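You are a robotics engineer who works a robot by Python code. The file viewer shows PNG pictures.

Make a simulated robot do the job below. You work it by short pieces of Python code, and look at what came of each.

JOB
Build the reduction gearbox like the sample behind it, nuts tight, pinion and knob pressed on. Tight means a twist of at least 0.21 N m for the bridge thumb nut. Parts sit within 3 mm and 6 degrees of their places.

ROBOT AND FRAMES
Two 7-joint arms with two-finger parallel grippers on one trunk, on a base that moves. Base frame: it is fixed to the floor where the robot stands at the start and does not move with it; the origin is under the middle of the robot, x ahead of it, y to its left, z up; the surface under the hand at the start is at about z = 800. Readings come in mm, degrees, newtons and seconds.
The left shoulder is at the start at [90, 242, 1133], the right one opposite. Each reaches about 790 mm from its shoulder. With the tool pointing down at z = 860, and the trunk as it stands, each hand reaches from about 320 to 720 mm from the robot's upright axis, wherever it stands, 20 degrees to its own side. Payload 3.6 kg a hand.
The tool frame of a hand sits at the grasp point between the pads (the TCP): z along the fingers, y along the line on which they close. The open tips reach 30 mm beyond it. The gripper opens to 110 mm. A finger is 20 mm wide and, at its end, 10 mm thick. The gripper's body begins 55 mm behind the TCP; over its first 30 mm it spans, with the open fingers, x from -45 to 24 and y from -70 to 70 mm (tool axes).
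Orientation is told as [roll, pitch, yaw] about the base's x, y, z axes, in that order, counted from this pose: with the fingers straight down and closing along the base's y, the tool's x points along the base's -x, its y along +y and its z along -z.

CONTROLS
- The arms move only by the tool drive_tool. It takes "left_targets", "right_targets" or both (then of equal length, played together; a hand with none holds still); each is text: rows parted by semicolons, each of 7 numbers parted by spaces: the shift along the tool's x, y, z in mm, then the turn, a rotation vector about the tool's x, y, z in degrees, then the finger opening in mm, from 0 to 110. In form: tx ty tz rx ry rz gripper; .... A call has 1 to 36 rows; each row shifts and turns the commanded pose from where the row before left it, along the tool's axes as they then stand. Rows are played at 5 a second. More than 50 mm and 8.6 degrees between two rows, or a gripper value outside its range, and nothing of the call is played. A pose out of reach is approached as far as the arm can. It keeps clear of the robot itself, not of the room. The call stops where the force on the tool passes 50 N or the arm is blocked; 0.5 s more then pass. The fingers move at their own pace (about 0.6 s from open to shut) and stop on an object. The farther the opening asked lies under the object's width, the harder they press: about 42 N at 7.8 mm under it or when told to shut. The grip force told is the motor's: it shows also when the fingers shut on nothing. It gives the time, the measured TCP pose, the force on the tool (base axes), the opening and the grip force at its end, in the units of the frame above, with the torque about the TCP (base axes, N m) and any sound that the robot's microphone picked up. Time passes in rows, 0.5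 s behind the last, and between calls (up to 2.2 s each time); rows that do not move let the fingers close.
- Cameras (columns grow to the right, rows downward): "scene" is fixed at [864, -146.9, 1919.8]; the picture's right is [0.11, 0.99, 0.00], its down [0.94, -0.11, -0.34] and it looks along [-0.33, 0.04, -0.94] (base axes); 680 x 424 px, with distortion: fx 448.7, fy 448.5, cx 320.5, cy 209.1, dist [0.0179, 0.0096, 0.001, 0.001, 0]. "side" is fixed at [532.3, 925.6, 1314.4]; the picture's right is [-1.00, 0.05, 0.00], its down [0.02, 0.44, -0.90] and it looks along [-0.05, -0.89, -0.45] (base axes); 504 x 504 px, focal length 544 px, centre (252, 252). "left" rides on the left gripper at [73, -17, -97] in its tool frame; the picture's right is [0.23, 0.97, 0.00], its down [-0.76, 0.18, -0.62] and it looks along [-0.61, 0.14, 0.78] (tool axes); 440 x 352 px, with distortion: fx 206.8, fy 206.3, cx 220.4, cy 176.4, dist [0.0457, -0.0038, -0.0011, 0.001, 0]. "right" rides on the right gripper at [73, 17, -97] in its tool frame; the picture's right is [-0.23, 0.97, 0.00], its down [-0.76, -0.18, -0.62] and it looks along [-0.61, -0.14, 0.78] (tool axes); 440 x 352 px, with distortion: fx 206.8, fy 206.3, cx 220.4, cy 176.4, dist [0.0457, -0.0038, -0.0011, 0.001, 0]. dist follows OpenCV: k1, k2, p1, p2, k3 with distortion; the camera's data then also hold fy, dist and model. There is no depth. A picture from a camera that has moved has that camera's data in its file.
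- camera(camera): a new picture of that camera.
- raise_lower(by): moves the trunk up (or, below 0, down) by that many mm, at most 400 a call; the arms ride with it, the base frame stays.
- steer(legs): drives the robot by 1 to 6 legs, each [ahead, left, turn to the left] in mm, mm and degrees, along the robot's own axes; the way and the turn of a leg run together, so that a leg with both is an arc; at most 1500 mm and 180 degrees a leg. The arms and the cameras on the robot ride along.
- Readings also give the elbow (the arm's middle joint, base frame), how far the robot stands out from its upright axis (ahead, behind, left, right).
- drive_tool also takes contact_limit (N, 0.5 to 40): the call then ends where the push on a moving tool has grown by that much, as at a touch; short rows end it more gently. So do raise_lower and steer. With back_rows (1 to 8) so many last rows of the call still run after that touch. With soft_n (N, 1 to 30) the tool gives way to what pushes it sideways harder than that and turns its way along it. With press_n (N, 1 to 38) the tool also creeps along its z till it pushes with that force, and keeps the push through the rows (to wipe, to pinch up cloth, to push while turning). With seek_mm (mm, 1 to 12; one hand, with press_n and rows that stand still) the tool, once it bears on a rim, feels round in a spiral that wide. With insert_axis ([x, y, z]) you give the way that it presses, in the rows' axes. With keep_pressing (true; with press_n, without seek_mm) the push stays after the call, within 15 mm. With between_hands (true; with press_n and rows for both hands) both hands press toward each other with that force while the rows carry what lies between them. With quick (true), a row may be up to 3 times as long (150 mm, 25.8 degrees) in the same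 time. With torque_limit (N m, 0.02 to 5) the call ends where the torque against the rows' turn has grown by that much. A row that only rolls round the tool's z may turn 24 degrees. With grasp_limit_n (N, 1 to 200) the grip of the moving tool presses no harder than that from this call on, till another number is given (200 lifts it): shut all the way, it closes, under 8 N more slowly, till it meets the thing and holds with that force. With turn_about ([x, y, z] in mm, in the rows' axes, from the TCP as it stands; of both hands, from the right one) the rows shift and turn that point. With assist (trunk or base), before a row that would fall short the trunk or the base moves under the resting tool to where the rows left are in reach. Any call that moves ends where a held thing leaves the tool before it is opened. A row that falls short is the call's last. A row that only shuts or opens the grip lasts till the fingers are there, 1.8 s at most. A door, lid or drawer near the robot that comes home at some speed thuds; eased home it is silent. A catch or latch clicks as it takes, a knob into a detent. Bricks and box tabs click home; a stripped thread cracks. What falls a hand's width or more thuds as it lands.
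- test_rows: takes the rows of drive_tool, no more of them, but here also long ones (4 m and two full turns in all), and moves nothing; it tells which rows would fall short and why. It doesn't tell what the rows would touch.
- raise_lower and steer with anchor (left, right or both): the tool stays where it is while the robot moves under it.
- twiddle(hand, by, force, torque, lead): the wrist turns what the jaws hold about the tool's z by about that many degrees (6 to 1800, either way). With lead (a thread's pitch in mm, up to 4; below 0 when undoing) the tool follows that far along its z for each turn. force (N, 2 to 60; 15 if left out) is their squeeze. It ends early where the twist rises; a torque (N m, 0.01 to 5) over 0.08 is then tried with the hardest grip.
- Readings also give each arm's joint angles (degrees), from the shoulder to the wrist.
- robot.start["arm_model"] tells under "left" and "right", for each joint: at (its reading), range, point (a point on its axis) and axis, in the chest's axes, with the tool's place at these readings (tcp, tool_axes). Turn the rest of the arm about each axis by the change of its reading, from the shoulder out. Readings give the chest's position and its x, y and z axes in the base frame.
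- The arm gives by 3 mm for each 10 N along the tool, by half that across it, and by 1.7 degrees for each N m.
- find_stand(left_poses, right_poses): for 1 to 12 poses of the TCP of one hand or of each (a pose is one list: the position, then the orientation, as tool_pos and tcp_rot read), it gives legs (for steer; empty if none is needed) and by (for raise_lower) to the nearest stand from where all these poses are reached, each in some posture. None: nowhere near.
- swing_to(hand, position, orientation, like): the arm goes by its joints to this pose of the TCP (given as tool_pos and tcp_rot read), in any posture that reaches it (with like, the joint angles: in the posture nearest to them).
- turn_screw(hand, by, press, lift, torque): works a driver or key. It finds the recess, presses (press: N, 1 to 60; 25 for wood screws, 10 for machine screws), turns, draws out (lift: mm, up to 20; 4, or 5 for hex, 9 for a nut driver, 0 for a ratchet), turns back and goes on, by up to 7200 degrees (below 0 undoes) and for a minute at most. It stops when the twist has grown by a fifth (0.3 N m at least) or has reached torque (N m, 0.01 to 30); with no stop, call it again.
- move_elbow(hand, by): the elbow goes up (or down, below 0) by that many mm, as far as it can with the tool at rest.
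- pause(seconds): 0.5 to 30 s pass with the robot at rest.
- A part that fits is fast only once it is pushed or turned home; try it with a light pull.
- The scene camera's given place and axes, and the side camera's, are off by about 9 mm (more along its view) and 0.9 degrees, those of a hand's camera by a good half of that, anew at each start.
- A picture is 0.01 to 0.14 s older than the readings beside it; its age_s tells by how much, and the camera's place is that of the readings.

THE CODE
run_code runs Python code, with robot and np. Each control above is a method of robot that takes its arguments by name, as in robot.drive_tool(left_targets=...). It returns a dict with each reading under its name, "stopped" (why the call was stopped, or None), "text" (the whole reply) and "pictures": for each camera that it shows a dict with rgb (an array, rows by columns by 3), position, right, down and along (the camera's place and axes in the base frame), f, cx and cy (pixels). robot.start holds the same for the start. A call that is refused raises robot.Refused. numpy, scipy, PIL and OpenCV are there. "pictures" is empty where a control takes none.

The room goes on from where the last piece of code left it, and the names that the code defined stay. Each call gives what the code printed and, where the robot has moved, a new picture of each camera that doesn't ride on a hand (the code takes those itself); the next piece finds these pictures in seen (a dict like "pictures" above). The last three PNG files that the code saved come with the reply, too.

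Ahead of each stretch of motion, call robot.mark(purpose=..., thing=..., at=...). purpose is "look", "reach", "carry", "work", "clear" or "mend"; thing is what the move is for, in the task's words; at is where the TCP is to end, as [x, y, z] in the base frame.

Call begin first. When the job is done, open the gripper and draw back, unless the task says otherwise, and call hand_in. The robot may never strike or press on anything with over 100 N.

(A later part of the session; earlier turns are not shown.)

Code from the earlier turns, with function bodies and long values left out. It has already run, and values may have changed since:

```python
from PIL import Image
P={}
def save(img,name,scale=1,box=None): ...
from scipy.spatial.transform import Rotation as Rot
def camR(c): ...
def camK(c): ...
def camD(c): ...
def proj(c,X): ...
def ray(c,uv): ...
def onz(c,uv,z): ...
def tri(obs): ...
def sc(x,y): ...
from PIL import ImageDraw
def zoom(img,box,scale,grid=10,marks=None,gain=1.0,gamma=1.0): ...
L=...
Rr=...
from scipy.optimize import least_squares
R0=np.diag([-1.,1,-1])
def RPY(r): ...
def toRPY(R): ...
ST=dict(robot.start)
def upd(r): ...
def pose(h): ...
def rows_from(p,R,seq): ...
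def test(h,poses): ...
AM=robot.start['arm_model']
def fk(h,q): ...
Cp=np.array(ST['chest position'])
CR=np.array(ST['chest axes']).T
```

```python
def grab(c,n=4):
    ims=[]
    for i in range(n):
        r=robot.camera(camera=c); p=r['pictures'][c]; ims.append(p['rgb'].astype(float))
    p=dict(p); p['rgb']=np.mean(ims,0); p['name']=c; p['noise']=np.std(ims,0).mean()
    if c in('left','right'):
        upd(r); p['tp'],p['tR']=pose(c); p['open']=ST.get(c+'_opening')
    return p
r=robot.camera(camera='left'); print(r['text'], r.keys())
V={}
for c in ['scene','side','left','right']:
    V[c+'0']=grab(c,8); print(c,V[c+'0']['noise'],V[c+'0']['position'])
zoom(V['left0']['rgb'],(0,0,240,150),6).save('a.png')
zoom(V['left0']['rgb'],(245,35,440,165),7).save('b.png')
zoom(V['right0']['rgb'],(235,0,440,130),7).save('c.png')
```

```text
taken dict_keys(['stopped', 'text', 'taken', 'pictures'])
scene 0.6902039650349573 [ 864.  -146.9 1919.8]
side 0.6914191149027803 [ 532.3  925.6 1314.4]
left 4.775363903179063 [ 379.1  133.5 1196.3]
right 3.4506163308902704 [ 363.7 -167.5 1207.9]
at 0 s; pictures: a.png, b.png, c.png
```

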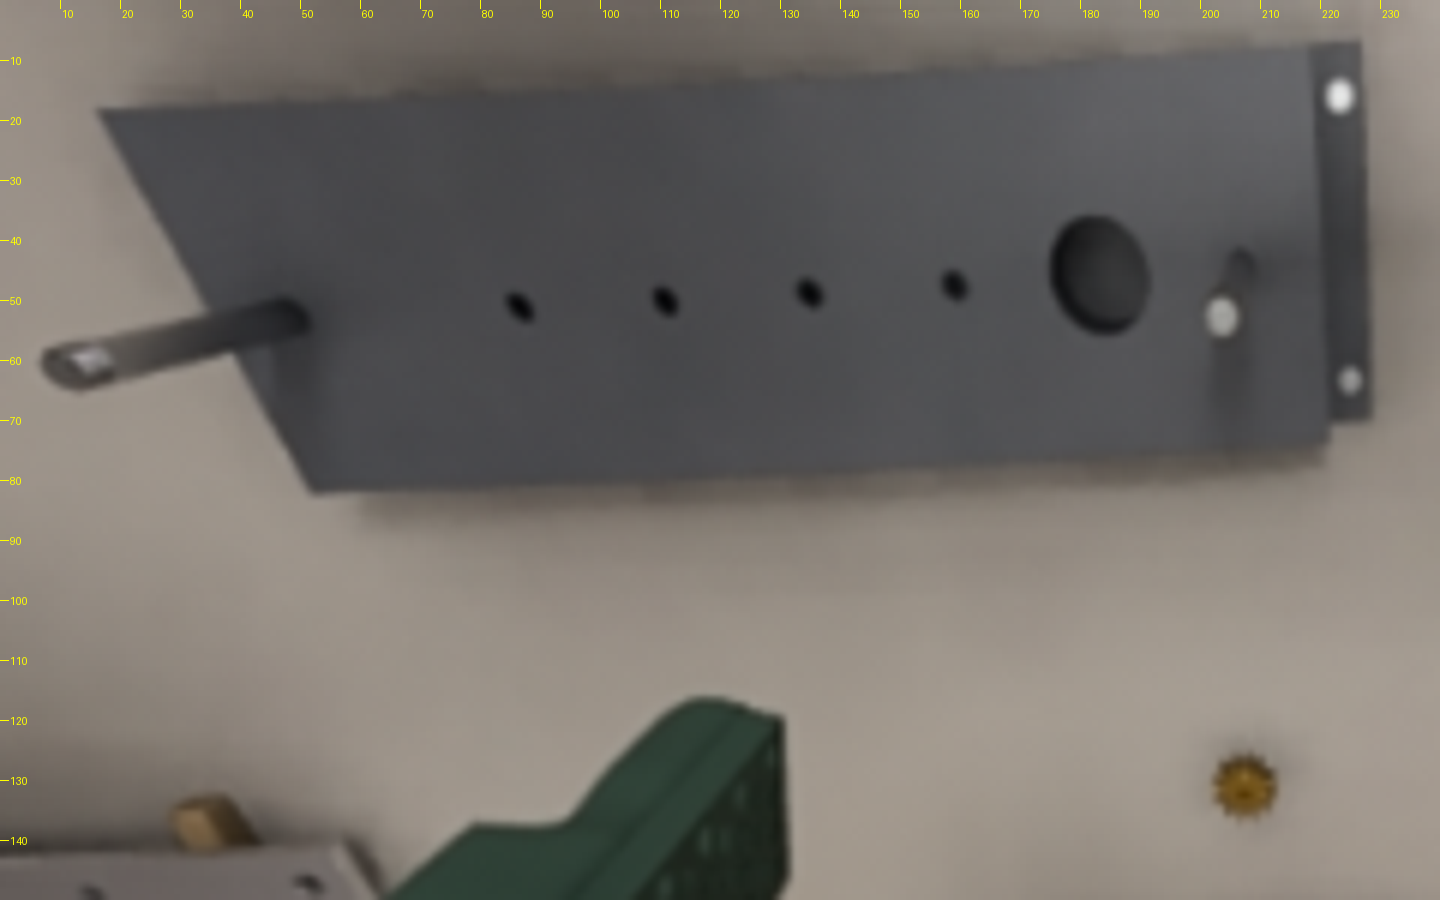

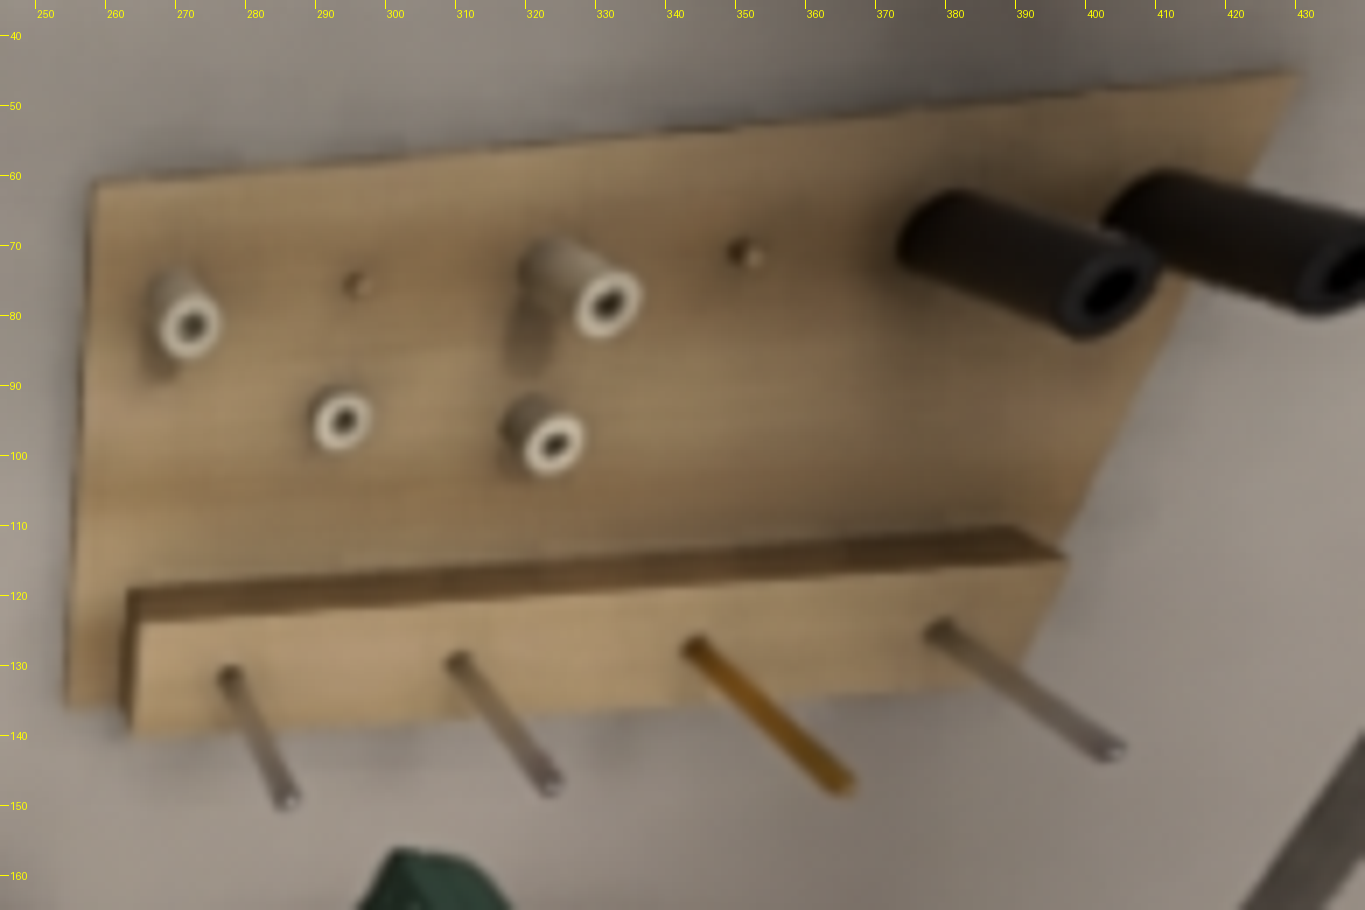

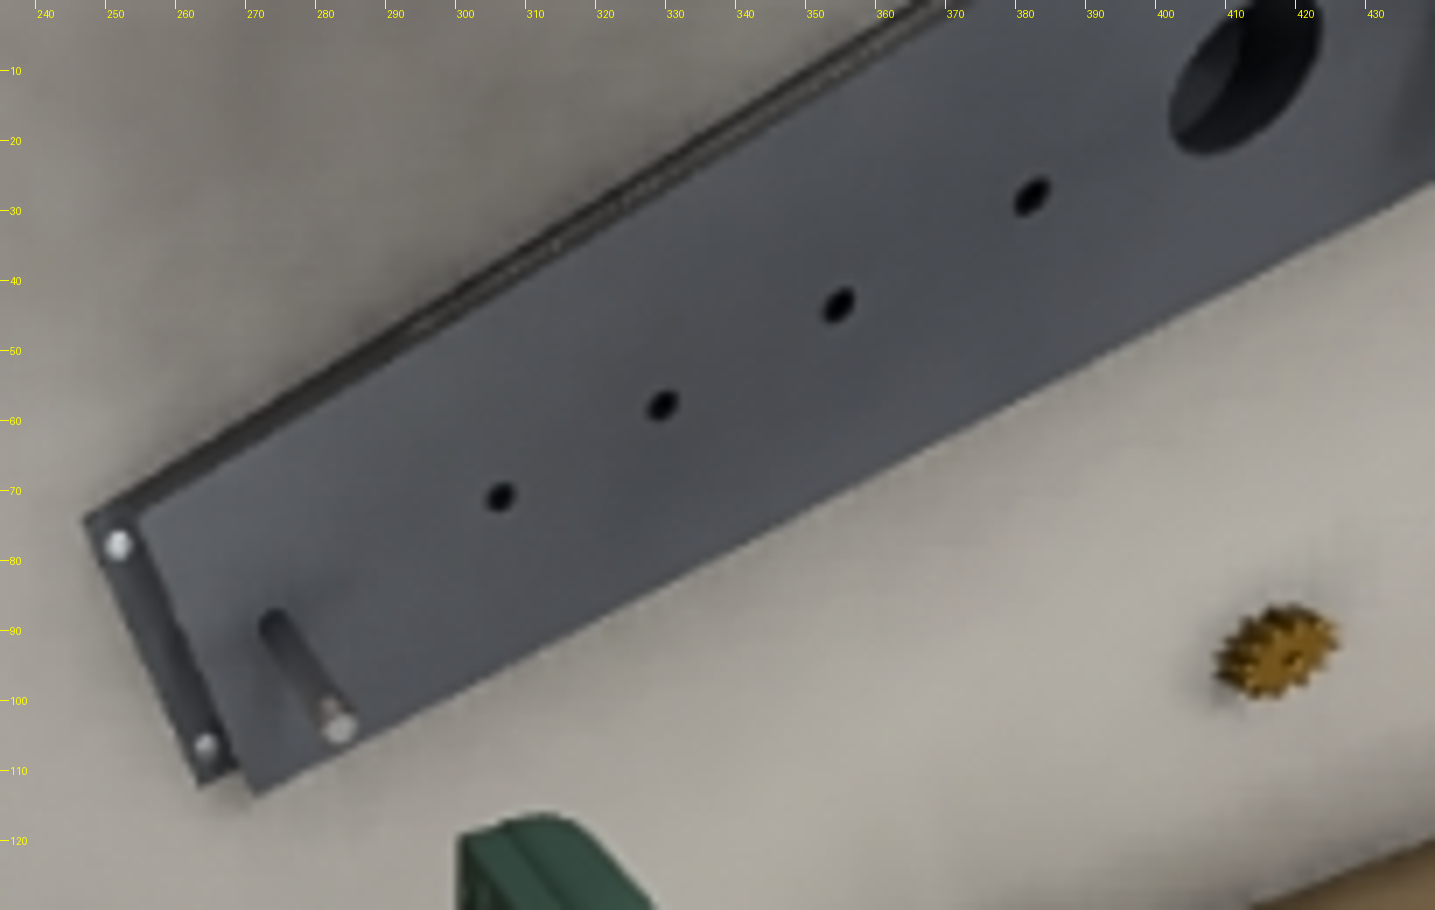

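```python
zoom(V['side0']['rgb'],(190,195,370,330),8).save('a.png')
zoom(V['side0']['rgb'],(200,300,390,490),7).save('b.png')
zoom(V['scene0']['rgb'],(295,140,430,250),10).save('c.png')
```

```text
at 0 s; pictures: a.png, b.png, c.png
```

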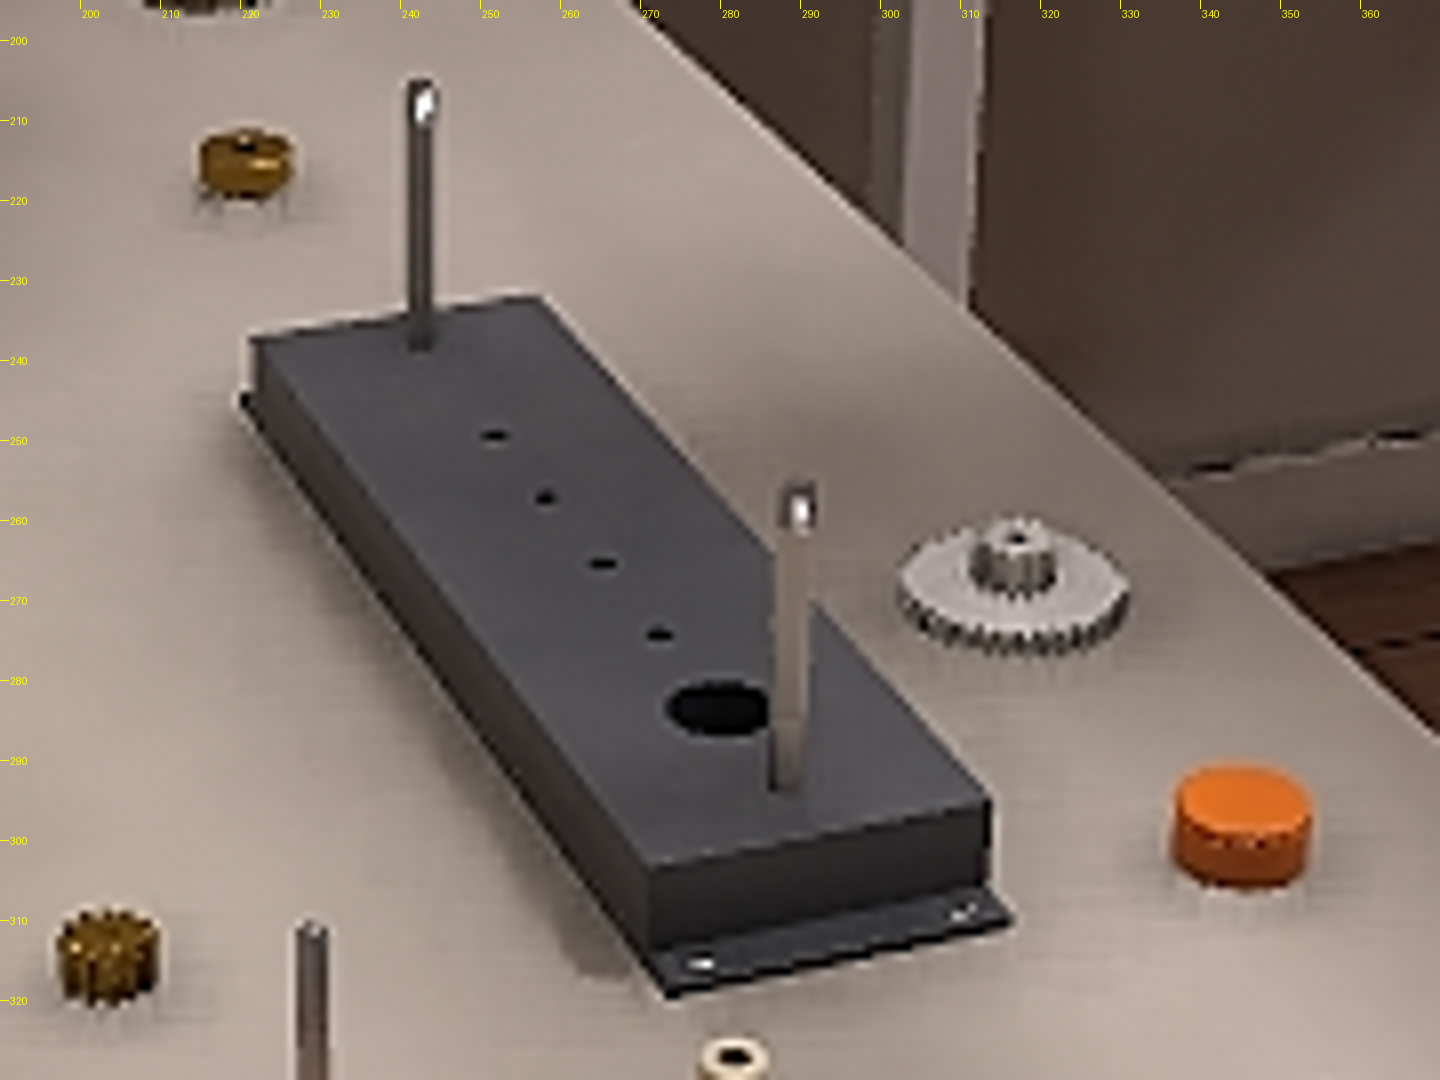

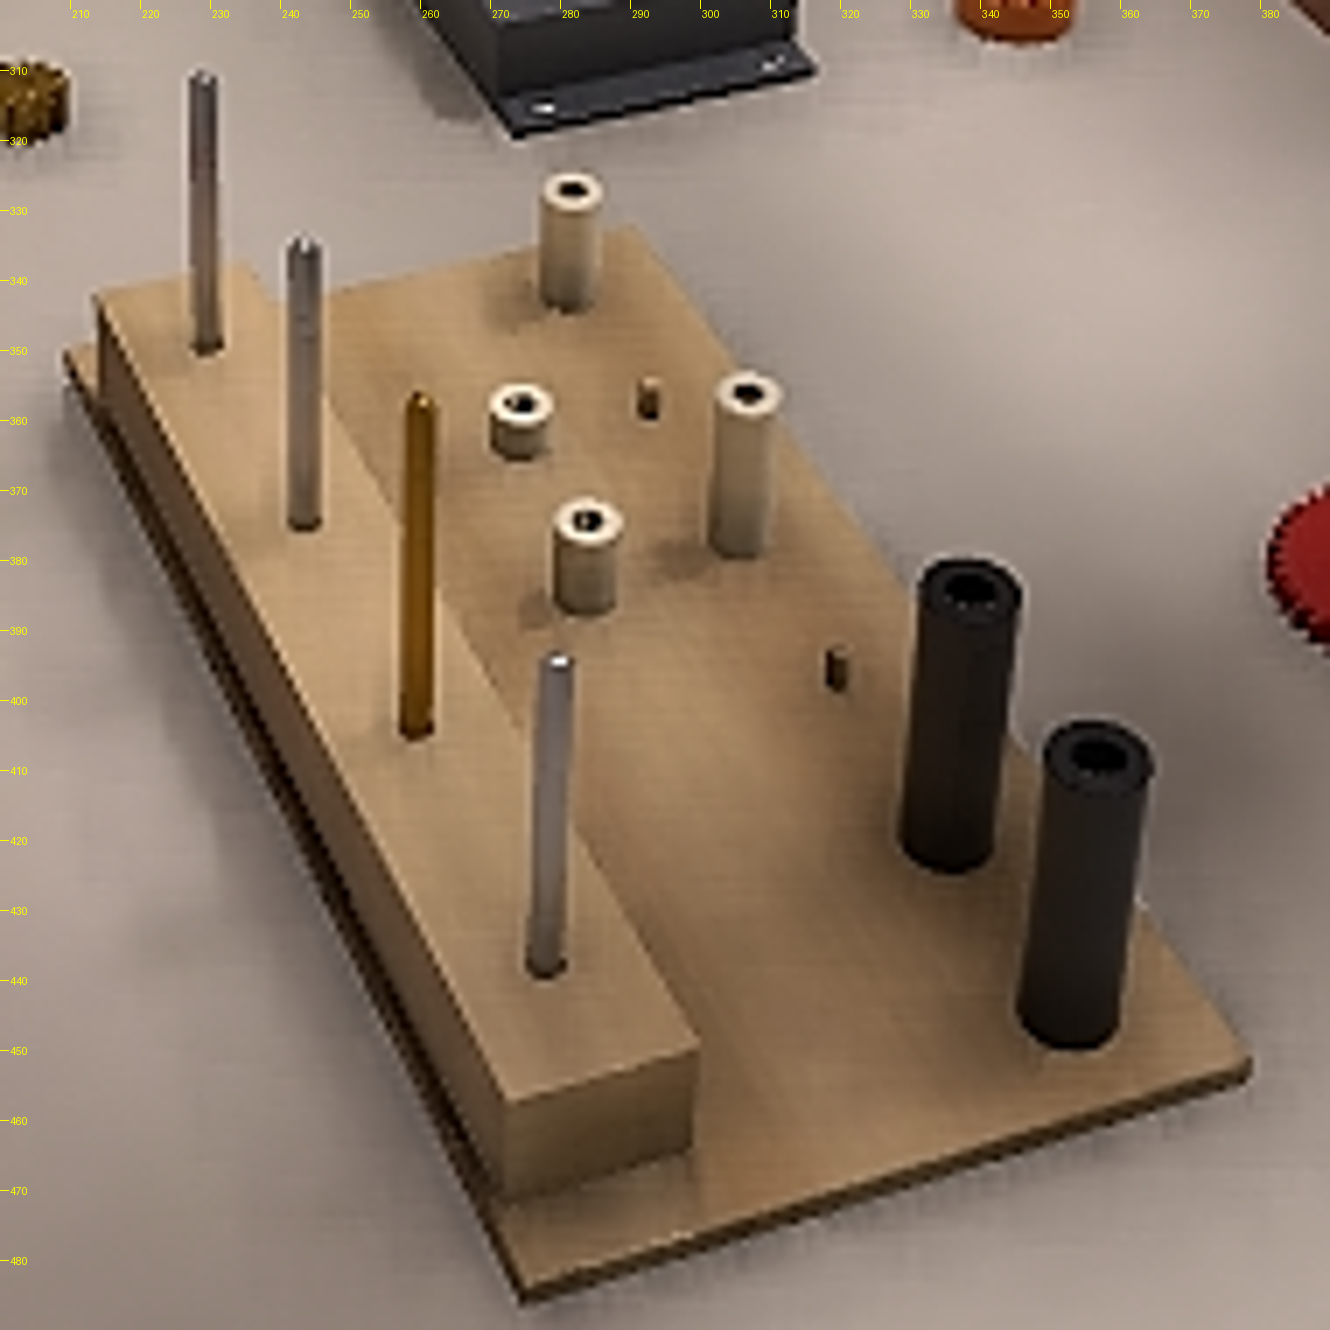

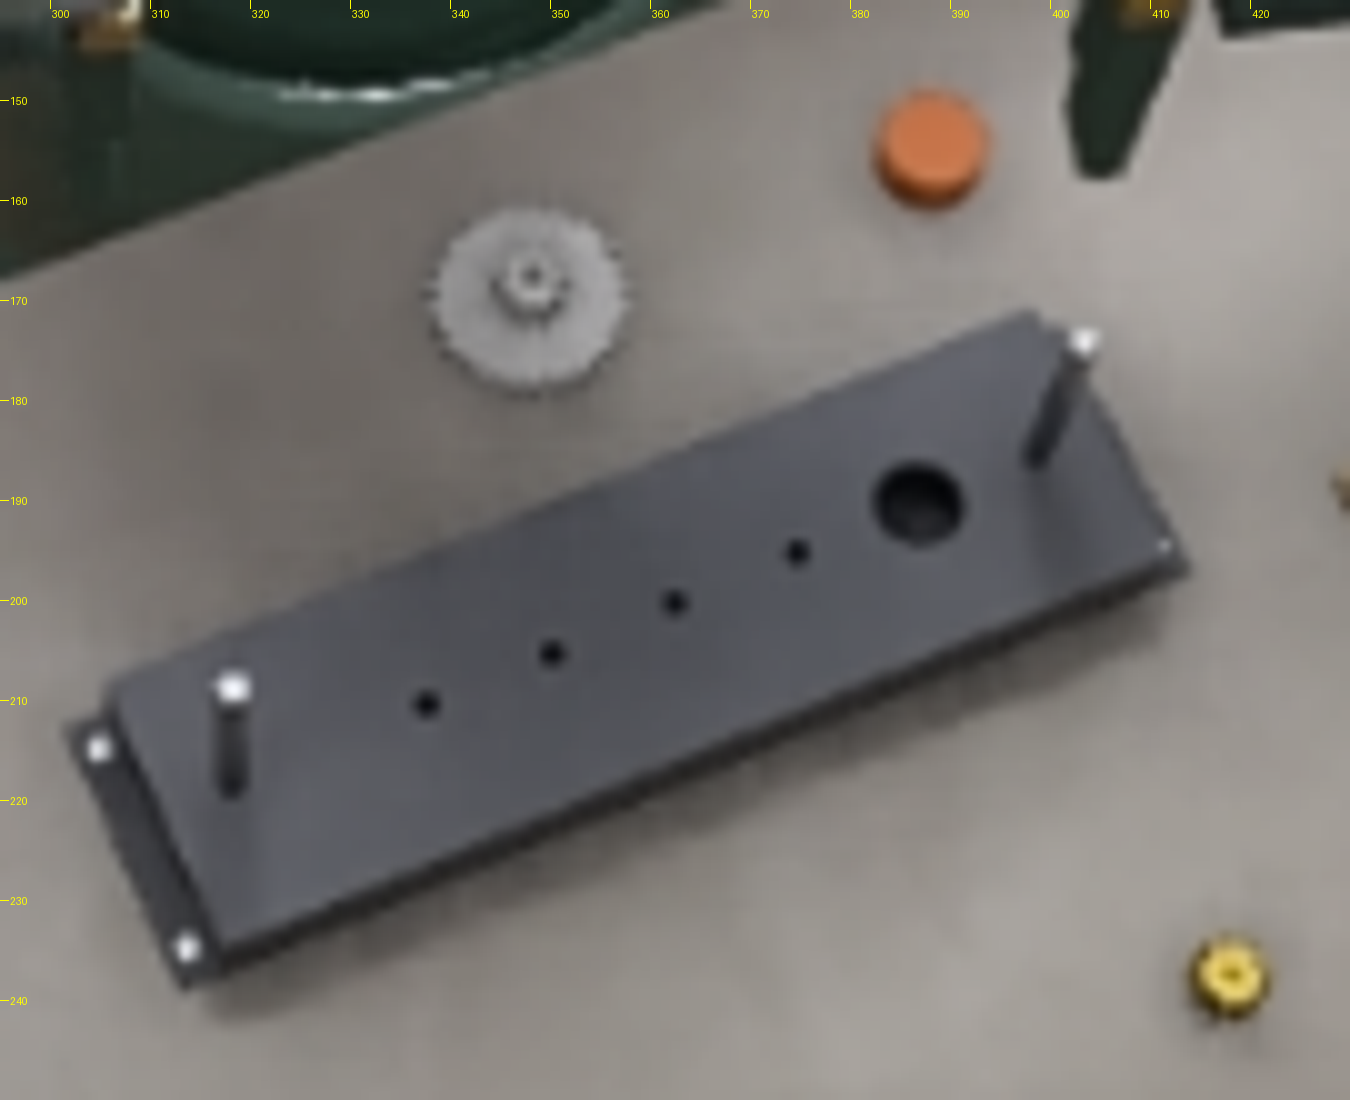

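```python
zoom(V['right0']['rgb'],(55,110,280,235),6).save('a.png')
zoom(V['scene0']['rgb'],(150,215,375,395),6).save('b.png')
zoom(V['scene0']['rgb'],(420,140,545,235),10).save('c.png')
```

```text
at 0 s; pictures: a.png, b.png, c.png
```

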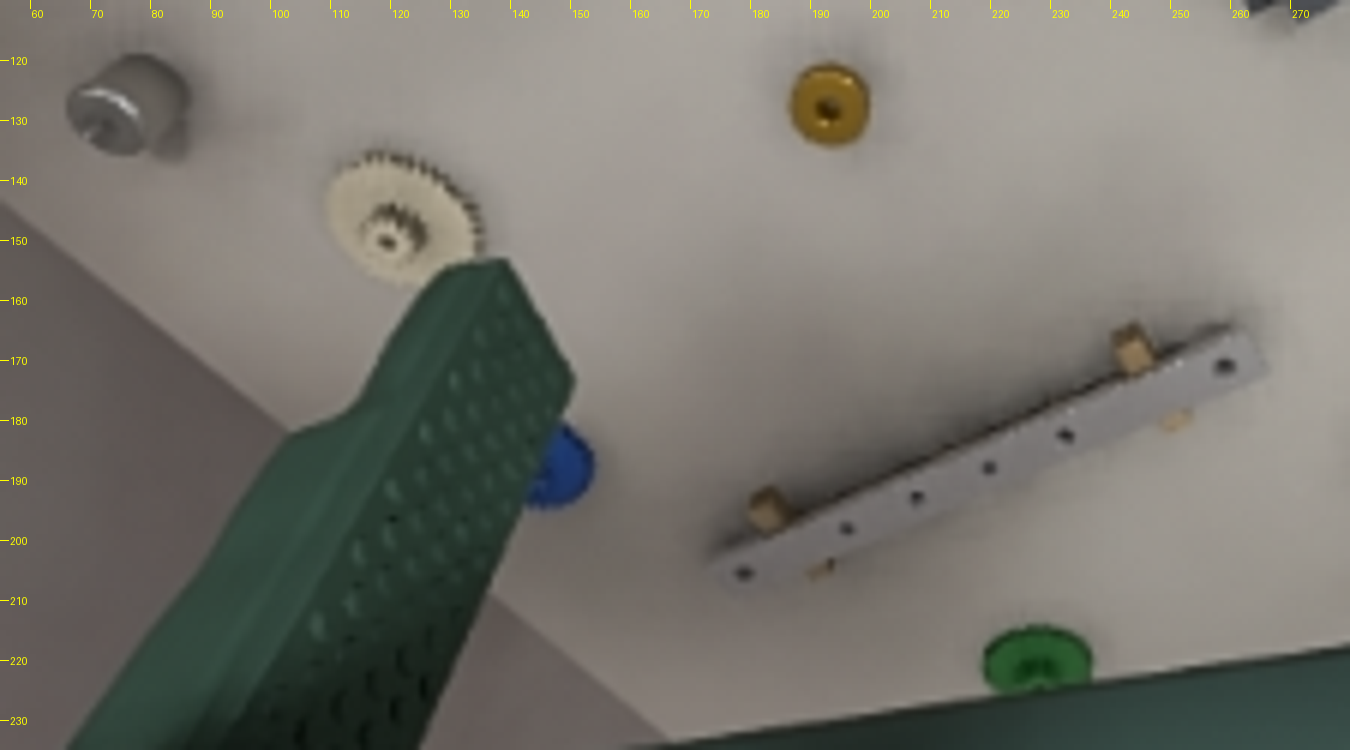

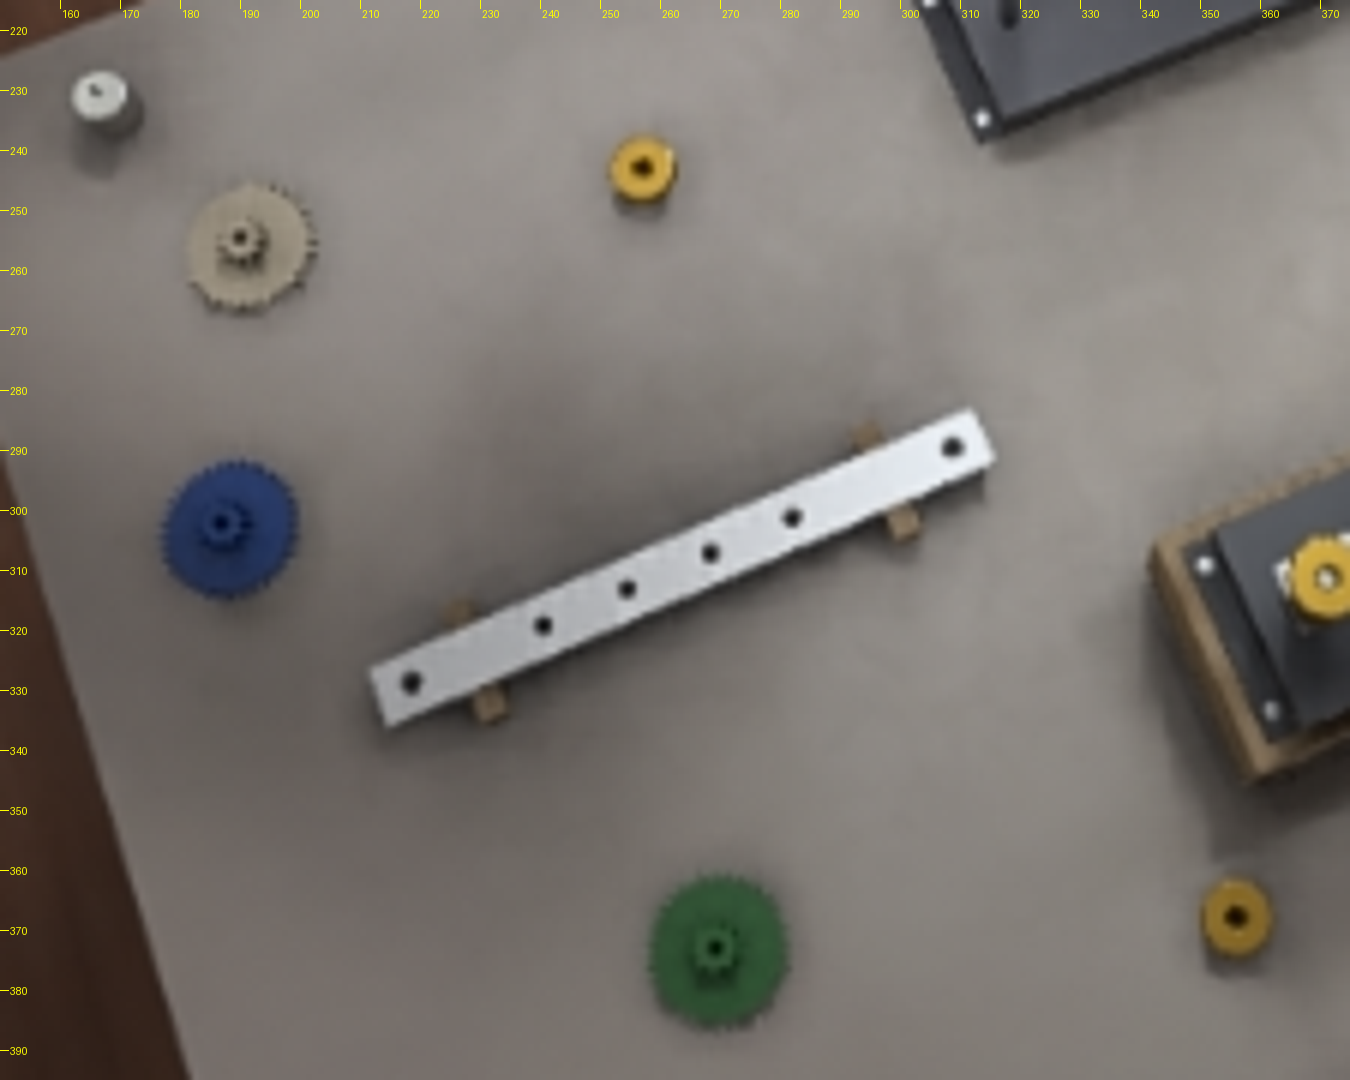

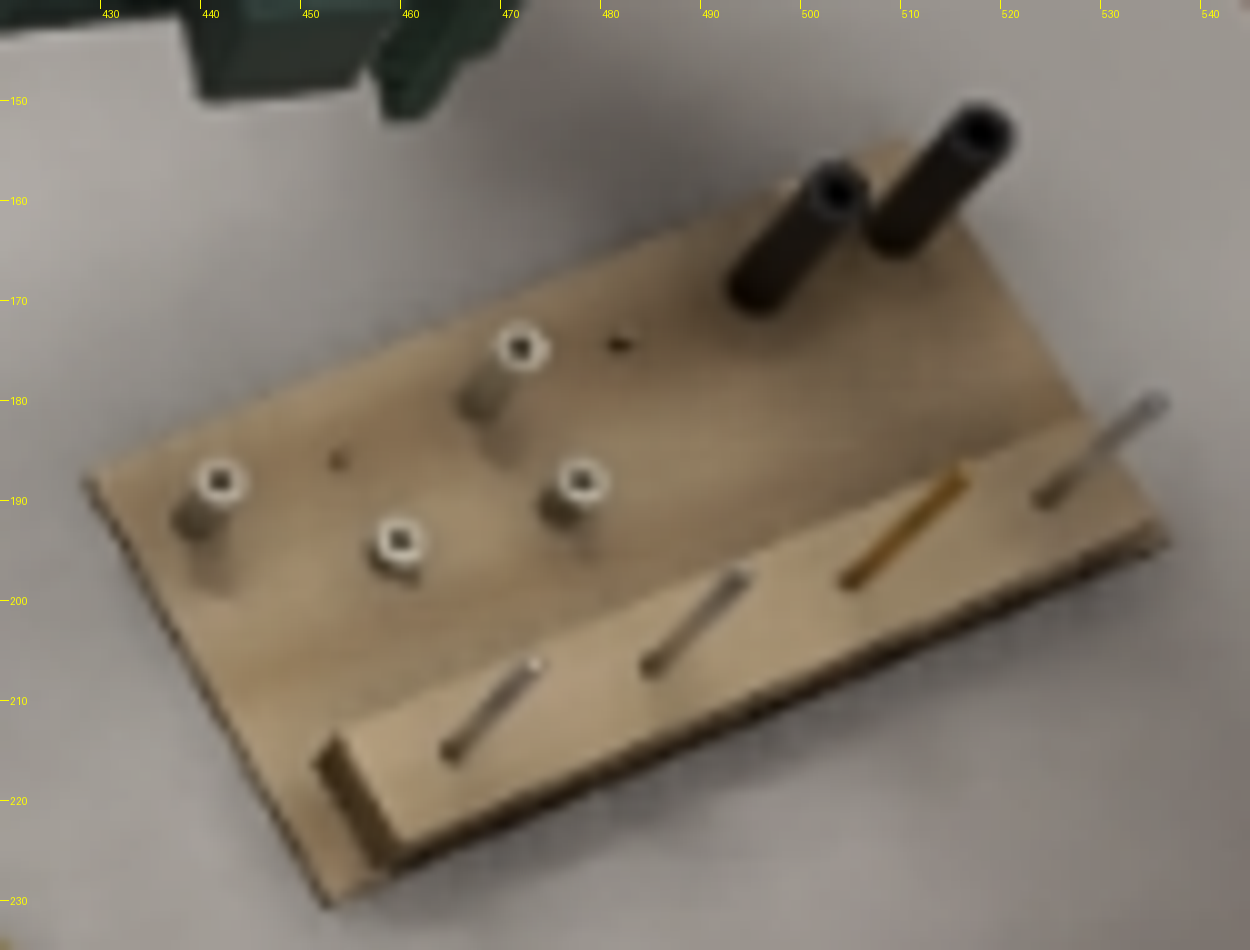

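```python
OBS={}
def addobs(v,org,s,d,sig=0.3):
    for k,(x,y) in d.items(): OBS.setdefault(v,{})[k]=(org[0]+x/s,org[1]+y/s,sig)
addobs('left0',(0,0),6,dict(h1=(519,307),h2=(665,301),h3=(810,293),h4=(954,285),mot=(1100,274),stud1=(1222,317),pcn0=(95,108),pcf0=(313,493),pcn1=(1310,45),pcf1=(1331,443),scn1=(1340,96),scf1=(1350,380),pinion=(1245,791)))
addobs('left0',(245,35),7,dict(sp3=(192,325),sp1=(344,421),sp4=(608,303),sp2=(554,444),post1=(1108,287),s1b=(231,678),s2b=(459,663),s3b=(696,648),s4b=(940,631),s1t=(288,800),s2t=(551,785),s3t=(843,785),s4t=(1113,751),kbn0=(95,183),kbn1=(1303,70)))
addobs('right0',(235,0),7,dict(h1=(500,497),h2=(662,405),h3=(839,305),h4=(1032,196),stud0=(340,728),scn0=(118,544),scf0=(206,746),pcn0=(138,515),pcf0=(255,797),pinion=(1292,657)))
addobs('right0',(55,110),6,dict(nut1=(828,109),beige=(387,242),br0=(744,573),br1=(847,528),br2=(917,497),br3=(989,468),br4=(1066,435),br5=(1225,366),motor=(102,124)))
addobs('side0',(190,195),8,dict(h1=(495,435),h2=(546,497),h3=(602,564),h4=(659,634),mot=(722,709),stud0=(421,84),stud1=(798,488),pcf0=(250,339),pcn0=(540,295),pcf1=(650,866),pcn1=(991,796),scf1=(702,963),scn1=(962,912),white=(1017,539),knob=(1243,801),nut1=(245,146),pinion=(108,937)),0.4)
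addobs('side0',(200,300),7,dict(sp3=(572,189),sp1=(521,403),sp4=(748,393),sp2=(587,521),post1=(969,589),post2=(1098,757),s1t=(203,74),s2t=(304,241),s3t=(421,396),s4t=(558,656),s1b=(206,348),s2b=(305,523),s3b=(416,731),s4b=(546,968),kbn1=(1252,1056),kbn0=(636,226)),0.4)
addobs('side0',(30,160),6,dict(nut2=(147,587),blue=(840,158),beige=(1111,160),green=(310,333),br0=(648,216),br1=(673,265),br2=(690,296),br3=(706,330),br4=(724,363),br5=(763,440),Snut0=(393,158),Snut1=(496,476),Sknob=(413,221),Ss2=(432,305),Ss3=(448,354),Ss4=(466,406)),0.5)
addobs('scene0',(295,140),10,dict(h1=(427,704),h2=(552,653),h3=(675,603),h4=(797,552),mot=(919,504),stud0=(233,688),stud1=(1084,340),scn0=(99,748),scf0=(186,947),white=(532,275),knob=(934,141),pinion=(1232,973),pcf0=(222,946)))
addobs('scene0',(150,215),6,dict(motor=(99,95),beige=(240,237),blue=(221,523),green=(715,948),nut1=(642,167),nut2=(1236,916),br0=(411,682),br1=(543,625),br2=(627,589),br3=(710,553),br4=(792,517),br5=(952,447)))
addobs('scene0',(420,140),10,dict(sp3=(220,481),sp1=(400,541),sp4=(520,347),sp2=(582,481),post1=(838,191),post2=(981,132),s1t=(535,665),s2t=(742,575),s3t=(962,478),s4t=(1160,403),s1b=(451,753),s2b=(652,667),s3b=(850,580),s4b=(1043,498)))
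addobs('scene0',(330,240),8,dict(Snut0=(331,570),Snut1=(1108,221),Sknob=(523,486),Ss2=(632,437),Ss3=(750,384),Ss4=(869,331)))
ZG={}
for k in ['h1','h2','h3','h4','mot','pcn0','pcf0','pcn1','pcf1']: ZG[k]='plate'
for k in ['scn0','scn1','scf0','scf1']: ZG[k]='screw'
for k in ['s1b','s2b','s3b','s4b']: ZG[k]='rack'
for k in ['s1t','s2t','s4t']: ZG[k]='shafttop'
for i in range(6): ZG['br%d'%i]='bridge'
for k in ['white','blue','green','beige','red']: ZG[k]='geartop'
ZG.update(stud0='stud',stud1='stud',post1='post',post2='post',nut1='nut',nut2='nut',kbn0='kb',kbn1='kb',Snut0='Snut',Snut1='Snut',Ss2='Ss',Ss3='Ss',Ss4='Ss')
# nominal hand-eye
HE0={}
for h in('left','right'):
    v=V[h+'0']; HE0[h]=(v['tR'].T@(v['position']-v['tp']), camR(v)@v['tR'])
    print(h,HE0[h])
CAL={c:np.zeros(6) for c in['scene','side','left','right']}
VD={}
def mkcam(v,cal=None,vd=None):
    n=v['name']; d=CAL[n] if cal is None else cal
    c={k:v[k] for k in('f','cx','cy','fy','dist') if k in v}
    R=camR(v); dR=Rot.from_rotvec(np.radians(d[3:])).as_matrix()
    if n in('left','right'):
        tR=HE0[n][1].T@R; tR=tR.T   # tool axes implied by the picture's own data
        pos=v['position']+tR@d[:3]; R=dR@R
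        if vd is not None:
            tp=v['position']-tR@HE0[n][0]; W=Rot.from_rotvec(np.radians(vd[3:])).as_matrix()
            pos=tp+vd[:3]+W@(pos-tp); R=R@W.T
    else:
        pos=v['position']+d[:3]; R=dR@R
    c.update(position=pos,right=R[0],down=R[1],along=R[2]); return c
PT={}
def bundle(sp=0.4,sr=0.06,verbose=True,extra=None):
    names=sorted({k for v in OBS for k in OBS[v]})
    for k in names:
        if k not in PT:
            ob=[(mkcam(V[v]),np.array(OBS[v][k][:2])) for v in OBS if k in OBS[v]]
            PT[k]=tri(ob)[0] if len(ob)>1 else onz(ob[0][0],ob[0][1],815)
    zs=sorted({ZG.get(k,k) for k in names}); zi={z:i for i,z in enumerate(zs)}
    hv=[v for v in OBS if V[v]['name'] in('left','right')]; cams=list(CAL)
    x0=np.r_[np.concatenate([CAL[c] for c in cams]),np.concatenate([VD.get(v,np.zeros(6)) for v in hv]),np.concatenate([PT[k][:2] for k in names]),[np.mean([PT[k][2] for k in names if ZG.get(k,k)==z]) for z in zs]]
    o1=24;o2=o1+6*len(hv);o3=o2+2*len(names); ni={k:i for i,k in enumerate(names)}
    zidx=np.array([zi[ZG.get(k,k)] for k in names])
    pre={v:(np.array([ni[k] for k in OBS[v]]),np.array(list(OBS[v].values()))) for v in OBS}
    def unpack(x):
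        cal={c:x[6*i:6*i+6] for i,c in enumerate(cams)}; vd={v:x[o1+6*i:o1+6*i+6] for i,v in enumerate(hv)}
        X=np.c_[x[o2:o3].reshape(-1,2),x[o3:][zidx]]; return cal,vd,X
    def f(x):
        cal,vd,X=unpack(x); r=[]
        for v in OBS:
            c=mkcam(V[v],cal[V[v]['name']],vd.get(v)); idx,o=pre[v]
            e=((proj(c,X[idx])-o[:,:2])/o[:,2:3]).ravel()
            r.append(np.sign(e)*np.sqrt(2*4*(np.sqrt(1+e*e/4)-1)))
        for c in cams: r.append(cal[c]/([6,6,6,.6,.6,.6] if c in('scene','side') else [3,3,3,.4,.4,.4]))
        for v in hv: r.append(vd[v]/[sp,sp,sp,sr,sr,sr])
        r.append((x[o2:]-x0[o2:])/200)
        if extra: r.append(extra(cal,{k:X[i] for k,i in ni.items()}))
        return np.concatenate(r)
    s=least_squares(f,x0,method='trf',x_scale='jac',max_nfev=30)
    cal,vd,X=unpack(s.x); CAL.update({c:cal[c].copy() for c in cal}); VD.update({v:vd[v].copy() for v in vd})
    for k in names: PT[k]=X[ni[k]].copy()
    sd=np.sqrt(np.diag(np.linalg.inv(s.J.T@s.J)))
    if verbose:
        for i,c in enumerate(cams): print(c,CAL[c],'+-',sd[6*i:6*i+6])
        for v in OBS:
            idx,o=pre[v]; e=proj(cam(v),X[idx])-o[:,:2]
            print(v,'rms %.2f'%np.sqrt((e**2).mean()),VD.get(v,''),[(k,np.round(q,1).tolist()) for k,q in zip(OBS[v],e) if np.abs(q).max()>0.8])
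    return {k:np.r_[sd[o2+2*ni[k]:o2+2*ni[k]+2],sd[o3+zidx[ni[k]]]] for k in names}
def cam(v): return mkcam(V[v],None,VD.get(v))
sd=bundle()
for k in PT: print(k,PT[k],sd[k])
```

```text
left (array([ 71.1, -17.9, -96.1]), array([[ 0.23,  0.97,  0.  ],
       [-0.76,  0.18, -0.62],
       [-0.61,  0.14,  0.78]]))
right (array([ 73.5 ,  16.57, -96.87]), array([[-0.23,  0.97,  0.  ],
       [-0.76, -0.18, -0.62],
       [-0.61, -0.14,  0.78]]))
Traceback (most recent call last):
  File "code10", line 82, in <module>
    sd=bundle()
  File "code10", line 74, in bundle
    sd=np.sqrt(np.diag(np.linalg.inv(s.J.T@s.J)))
                                     ^^^
AttributeError: J
at 0 s; pictures: none, as the robot has not moved
```

```python
def bundle(sp=0.7,sr=0.1,verbose=True,extra=None):
    names=sorted({k for v in OBS for k in OBS[v]})
    for k in names:
        if k not in PT:
            ob=[(mkcam(V[v]),np.array(OBS[v][k][:2])) for v in OBS if k in OBS[v]]
            PT[k]=tri(ob)[0] if len(ob)>1 else onz(ob[0][0],ob[0][1],815)
    zs=sorted({ZG.get(k,k) for k in names}); zi={z:i for i,z in enumerate(zs)}
    hv=[v for v in OBS if V[v]['name'] in('left','right')]; cams=list(CAL)
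    x0=np.r_[np.concatenate([CAL[c] for c in cams]),np.concatenate([VD.get(v,np.zeros(6)) for v in hv]),np.concatenate([PT[k][:2] for k in names]),[np.mean([PT[k][2] for k in names if ZG.get(k,k)==z]) for z in zs]]
    o1=24;o2=o1+6*len(hv);o3=o2+2*len(names); ni={k:i for i,k in enumerate(names)}
    zidx=np.array([zi[ZG.get(k,k)] for k in names])
    pre={v:(np.array([ni[k] for k in OBS[v]]),np.array(list(OBS[v].values()))) for v in OBS}
    def unpack(x):
        cal={c:x[6*i:6*i+6] for i,c in enumerate(cams)}; vd={v:x[o1+6*i:o1+6*i+6] for i,v in enumerate(hv)}
        X=np.c_[x[o2:o3].reshape(-1,2),x[o3:][zidx]]; return cal,vd,X
    def f(x):
        cal,vd,X=unpack(x); r=[]
        for v in OBS:
            c=mkcam(V[v],cal[V[v]['name']],vd.get(v)); idx,o=pre[v]
            e=((proj(c,X[idx])-o[:,:2])/o[:,2:3]).ravel()
            r.append(e*np.sqrt(2/(np.sqrt(1+e*e/4)+1)))
        for c in cams: r.append(cal[c]/([6,6,6,.6,.6,.6] if c in('scene','side') else [3,3,3,.4,.4,.4]))
        for v in hv: r.append(vd[v]/[sp,sp,sp,sr,sr,sr])
        r.append((x[o2:]-x0[o2:])/200)
        if extra: r.append(extra(cal,{k:X[i] for k,i in ni.items()}))
        return np.concatenate(r)
    s=least_squares(f,x0,method='trf',x_scale='jac',max_nfev=30)
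    cal,vd,X=unpack(s.x); CAL.update({c:cal[c].copy() for c in cal}); VD.update({v:vd[v].copy() for v in vd})
    for k in names: PT[k]=X[ni[k]].copy()
    sd=np.sqrt(np.diag(np.linalg.inv(s.jac.T@s.jac)))
    if verbose:
        for i,c in enumerate(cams): print(c,CAL[c],'+-',sd[6*i:6*i+6])
        for v in OBS:
            idx,o=pre[v]; e=proj(cam(v),X[idx])-o[:,:2]
            print(v,'rms %.2f'%np.sqrt((e**2).mean()),VD.get(v,''),[(k,np.round(q,1).tolist()) for k,q in zip(OBS[v],e) if np.abs(q).max()>0.8])
    return {k:np.r_[sd[o2+2*ni[k]:o2+2*ni[k]+2],sd[o3+zidx[ni[k]]]] for k in names}
sd=bundle()
for k in PT: print(k,PT[k],sd[k])
for a,b in [('stud0','h1'),('h1','h2'),('h2','h3'),('h3','h4'),('h4','mot'),('mot','stud1'),('br0','br1'),('br1','br2'),('br2','br3'),('br3','br4'),('br4','br5')]: print(a,b,np.linalg.norm((PT[a]-PT[b])[:2]))
```

```text
scene [ 1.37  2.46 12.94 -0.35 -0.41  0.02] +- [3.77 3.58 4.02 0.18 0.16 0.19]
side [  2.32 -10.34  -3.71   0.37  -0.41   0.17] +- [3.53 4.43 2.61 0.1  0.18 0.14]
left [-0.17  0.65  3.75 -0.09 -0.25  0.13] +- [2.14 2.14 2.08 0.22 0.18 0.18]
right [ 1.09  1.32 -1.44  0.43 -0.18  0.08] +- [2.26 2.32 2.08 0.21 0.21 0.19]
left0 rms 0.10 [ 0.01  0.04 -0.2   0.01  0.    0.02] []
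right0 rms 0.09 [-0.06  0.07  0.08 -0.   -0.03  0.01] []
side0 rms 0.15  []
scene0 rms 0.13  []
Sknob [741.56  35.37 976.49] [2.58 2.34 2.69]
Snut0 [757.45 -18.24 976.21] [2.63 2.4  2.6 ]
Snut1 [689.43 204.89 976.21] [2.47 2.37 2.6 ]
Ss2 [730.81  68.96 964.63] [2.55 2.33 2.61]
Ss3 [720.33 103.19 964.63] [2.52 2.32 2.61]
Ss4 [709.68 137.93 964.63] [2.5  2.33 2.61]
beige [ 548.17 -433.17  821.52] [2.92 3.43 3.09]
blue [ 666.97 -442.39  821.52] [3.12 3.54 3.09]
br0 [ 739.4  -367.43  823.83] [3.11 3.28 3.1 ]
br1 [ 723.04 -314.08  823.83] [2.99 3.07 3.1 ]
br2 [ 712.47 -279.71  823.83] [2.91 2.95 3.1 ]
br3 [ 702.37 -245.6   823.83] [2.84 2.83 3.1 ]
br4 [ 691.78 -211.17  823.83] [2.77 2.72 3.1 ]
br5 [ 670.81 -143.67  823.83] [2.65 2.53 3.1 ]
green [ 852.3  -254.96  821.52] [3.24 3.06 3.09]
h1 [475.14 -46.8  829.76] [2.3  2.19 2.97]
h2 [464.72 -12.37 829.76] [2.27 2.15 2.97]
h3 [454.19  21.97 829.76] [2.26 2.12 2.97]
h4 [443.83  56.15 829.76] [2.25 2.12 2.97]
kbn0 [428.36 209.31 809.7 ] [2.32 2.24 3.06]
kbn1 [353.52 455.46 809.7 ] [2.64 2.81 3.06]
knob [321.67 115.29 817.68] [2.42 2.3  3.15]
mot [433.04  90.68 829.76] [2.25 2.12 2.97]
motor [ 482.19 -488.66  834.69] [2.99 3.67 3.28]
nut1 [ 535.25 -263.24  817.12] [2.6  2.76 3.12]
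nut2 [863.22 -53.06 817.12] [3.08 2.67 3.12]
pcf0 [ 534.85 -106.85  829.76] [2.39 2.31 2.97]
pcf1 [455.46 154.6  829.76] [2.28 2.16 2.97]
pcn0 [ 458.79 -129.99  829.76] [2.36 2.35 2.97]
pcn1 [379.87 131.09 829.76] [2.28 2.14 2.97]
pinion [566.96 152.72 815.14] [2.36 2.23 3.11]
post1 [395.35 402.06 867.38] [2.46 2.63 2.87]
post2 [382.64 444.25 867.38] [2.58 2.78 2.87]
s1b [526.83 280.62 833.27] [2.38 2.37 2.98]
s1t [526.38 279.77 898.55] [2.32 2.34 2.76]
s2b [509.19 337.37 833.27] [2.43 2.48 2.98]
s2t [508.97 336.36 898.55] [2.37 2.46 2.76]
s3b [491.73 394.93 833.27] [2.49 2.63 2.98]
s3t [491.62 393.16 905.93] [2.42 2.61 2.76]
s4b [474.23 451.87 833.27] [2.57 2.79 2.98]
s4t [474.14 450.75 898.55] [2.51 2.78 2.76]
scf0 [ 527.23 -115.87  807.53] [2.45 2.36 3.09]
scf1 [444.02 157.27 807.53] [2.3  2.18 3.09]
scn0 [ 470.11 -133.12  807.53] [2.41 2.37 3.09]
scn1 [386.98 140.21 807.53] [2.31 2.16 3.09]
sp1 [461.97 285.19 819.81] [2.37 2.36 3.06]
sp2 [453.9  333.55 828.51] [2.4  2.46 3.02]
sp3 [446.38 234.89 837.77] [2.3  2.26 2.99]
sp4 [420.94 318.55 846.48] [2.37 2.42 2.95]
stud0 [491.21 -99.89 901.87] [2.28 2.23 2.74]
stud1 [423.37 123.98 901.87] [2.17 2.1  2.74]
white [351.86  -1.35 821.52] [2.43 2.3  3.09]
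stud0 h1 55.467409937574054
h1 h2 35.96901577026459
h2 h3 35.92165047359893
h3 h4 35.71692778981679
h4 mot 36.178187745384996
mot stud1 34.672375072098845
br0 br1 55.799741396129996
br1 br2 35.9632577705401
br2 br3 35.56902934842489
br3 br4 36.026607637416326
br4 br5 70.68212384569046
at 0 s; pictures: none, as the robot has not moved
```

```python
HE0['left']=(np.array([73.,-17,-97]),HE0['left'][1]); HE0['right']=(np.array([73.,17,-97]),HE0['right'][1])
def toolcam(h,cal=None):
    d=CAL[h] if cal is None else cal; v=V[h+'0']
    c={k:v[k] for k in('f','cx','cy','fy','dist')}
    R=Rot.from_rotvec(np.radians(d[3:])).as_matrix()@HE0[h][1]
    c.update(position=HE0[h][0]+d[:3],right=R[0],down=R[1],along=R[2]); return c
def hcat(ims):
    W=sum(i.width for i in ims);H=max(i.height for i in ims); o=Image.new('RGB',(W,H));x=0
    for i in ims: o.paste(i,(x,0)); x+=i.width
    return o
for h,fn in(('left','a.png'),('right','b.png')):
    m=proj(toolcam(h),[[sx*10,sy*55,z] for sy in(-1,1) for sx in(-1,1) for z in (30,20,10,0)])
    print(h,m[::4])
    ims=[]
    for j in(0,8):
        cx,cy=m[j:j+8].mean(0); ims.append(zoom(V[h+'0']['rgb'],(cx-35,cy-40,cx+35,cy+40),10,marks=m,gamma=0.6))
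    hcat(ims).save(fn)
def circ(c,r,n=72): 
    a=np.linspace(0,2*np.pi,n,endpoint=False); return np.array(c)+np.c_[r*np.cos(a),r*np.sin(a),0*a]
m=[]
for k,z in(('Ss4',10),('Ss3',19),('Ss2',28),('Sknob',37)):
    m+=list(proj(cam('side0'),circ([*PT[k][:2],899.8+z+7],28.5,40)))
zoom(V['side0']['rgb'],(70,180,150,300),10,marks=m,gamma=0.7).save('c.png')
```

```text
left [[136.48 145.96]
 [135.9  118.38]
 [286.88 175.63]
 [299.33 153.69]]
right [[153.13 170.94]
 [141.22 149.4 ]
 [298.61 143.26]
 [299.02 116.48]]
at 0 s; pictures: a.png, b.png, c.png
```

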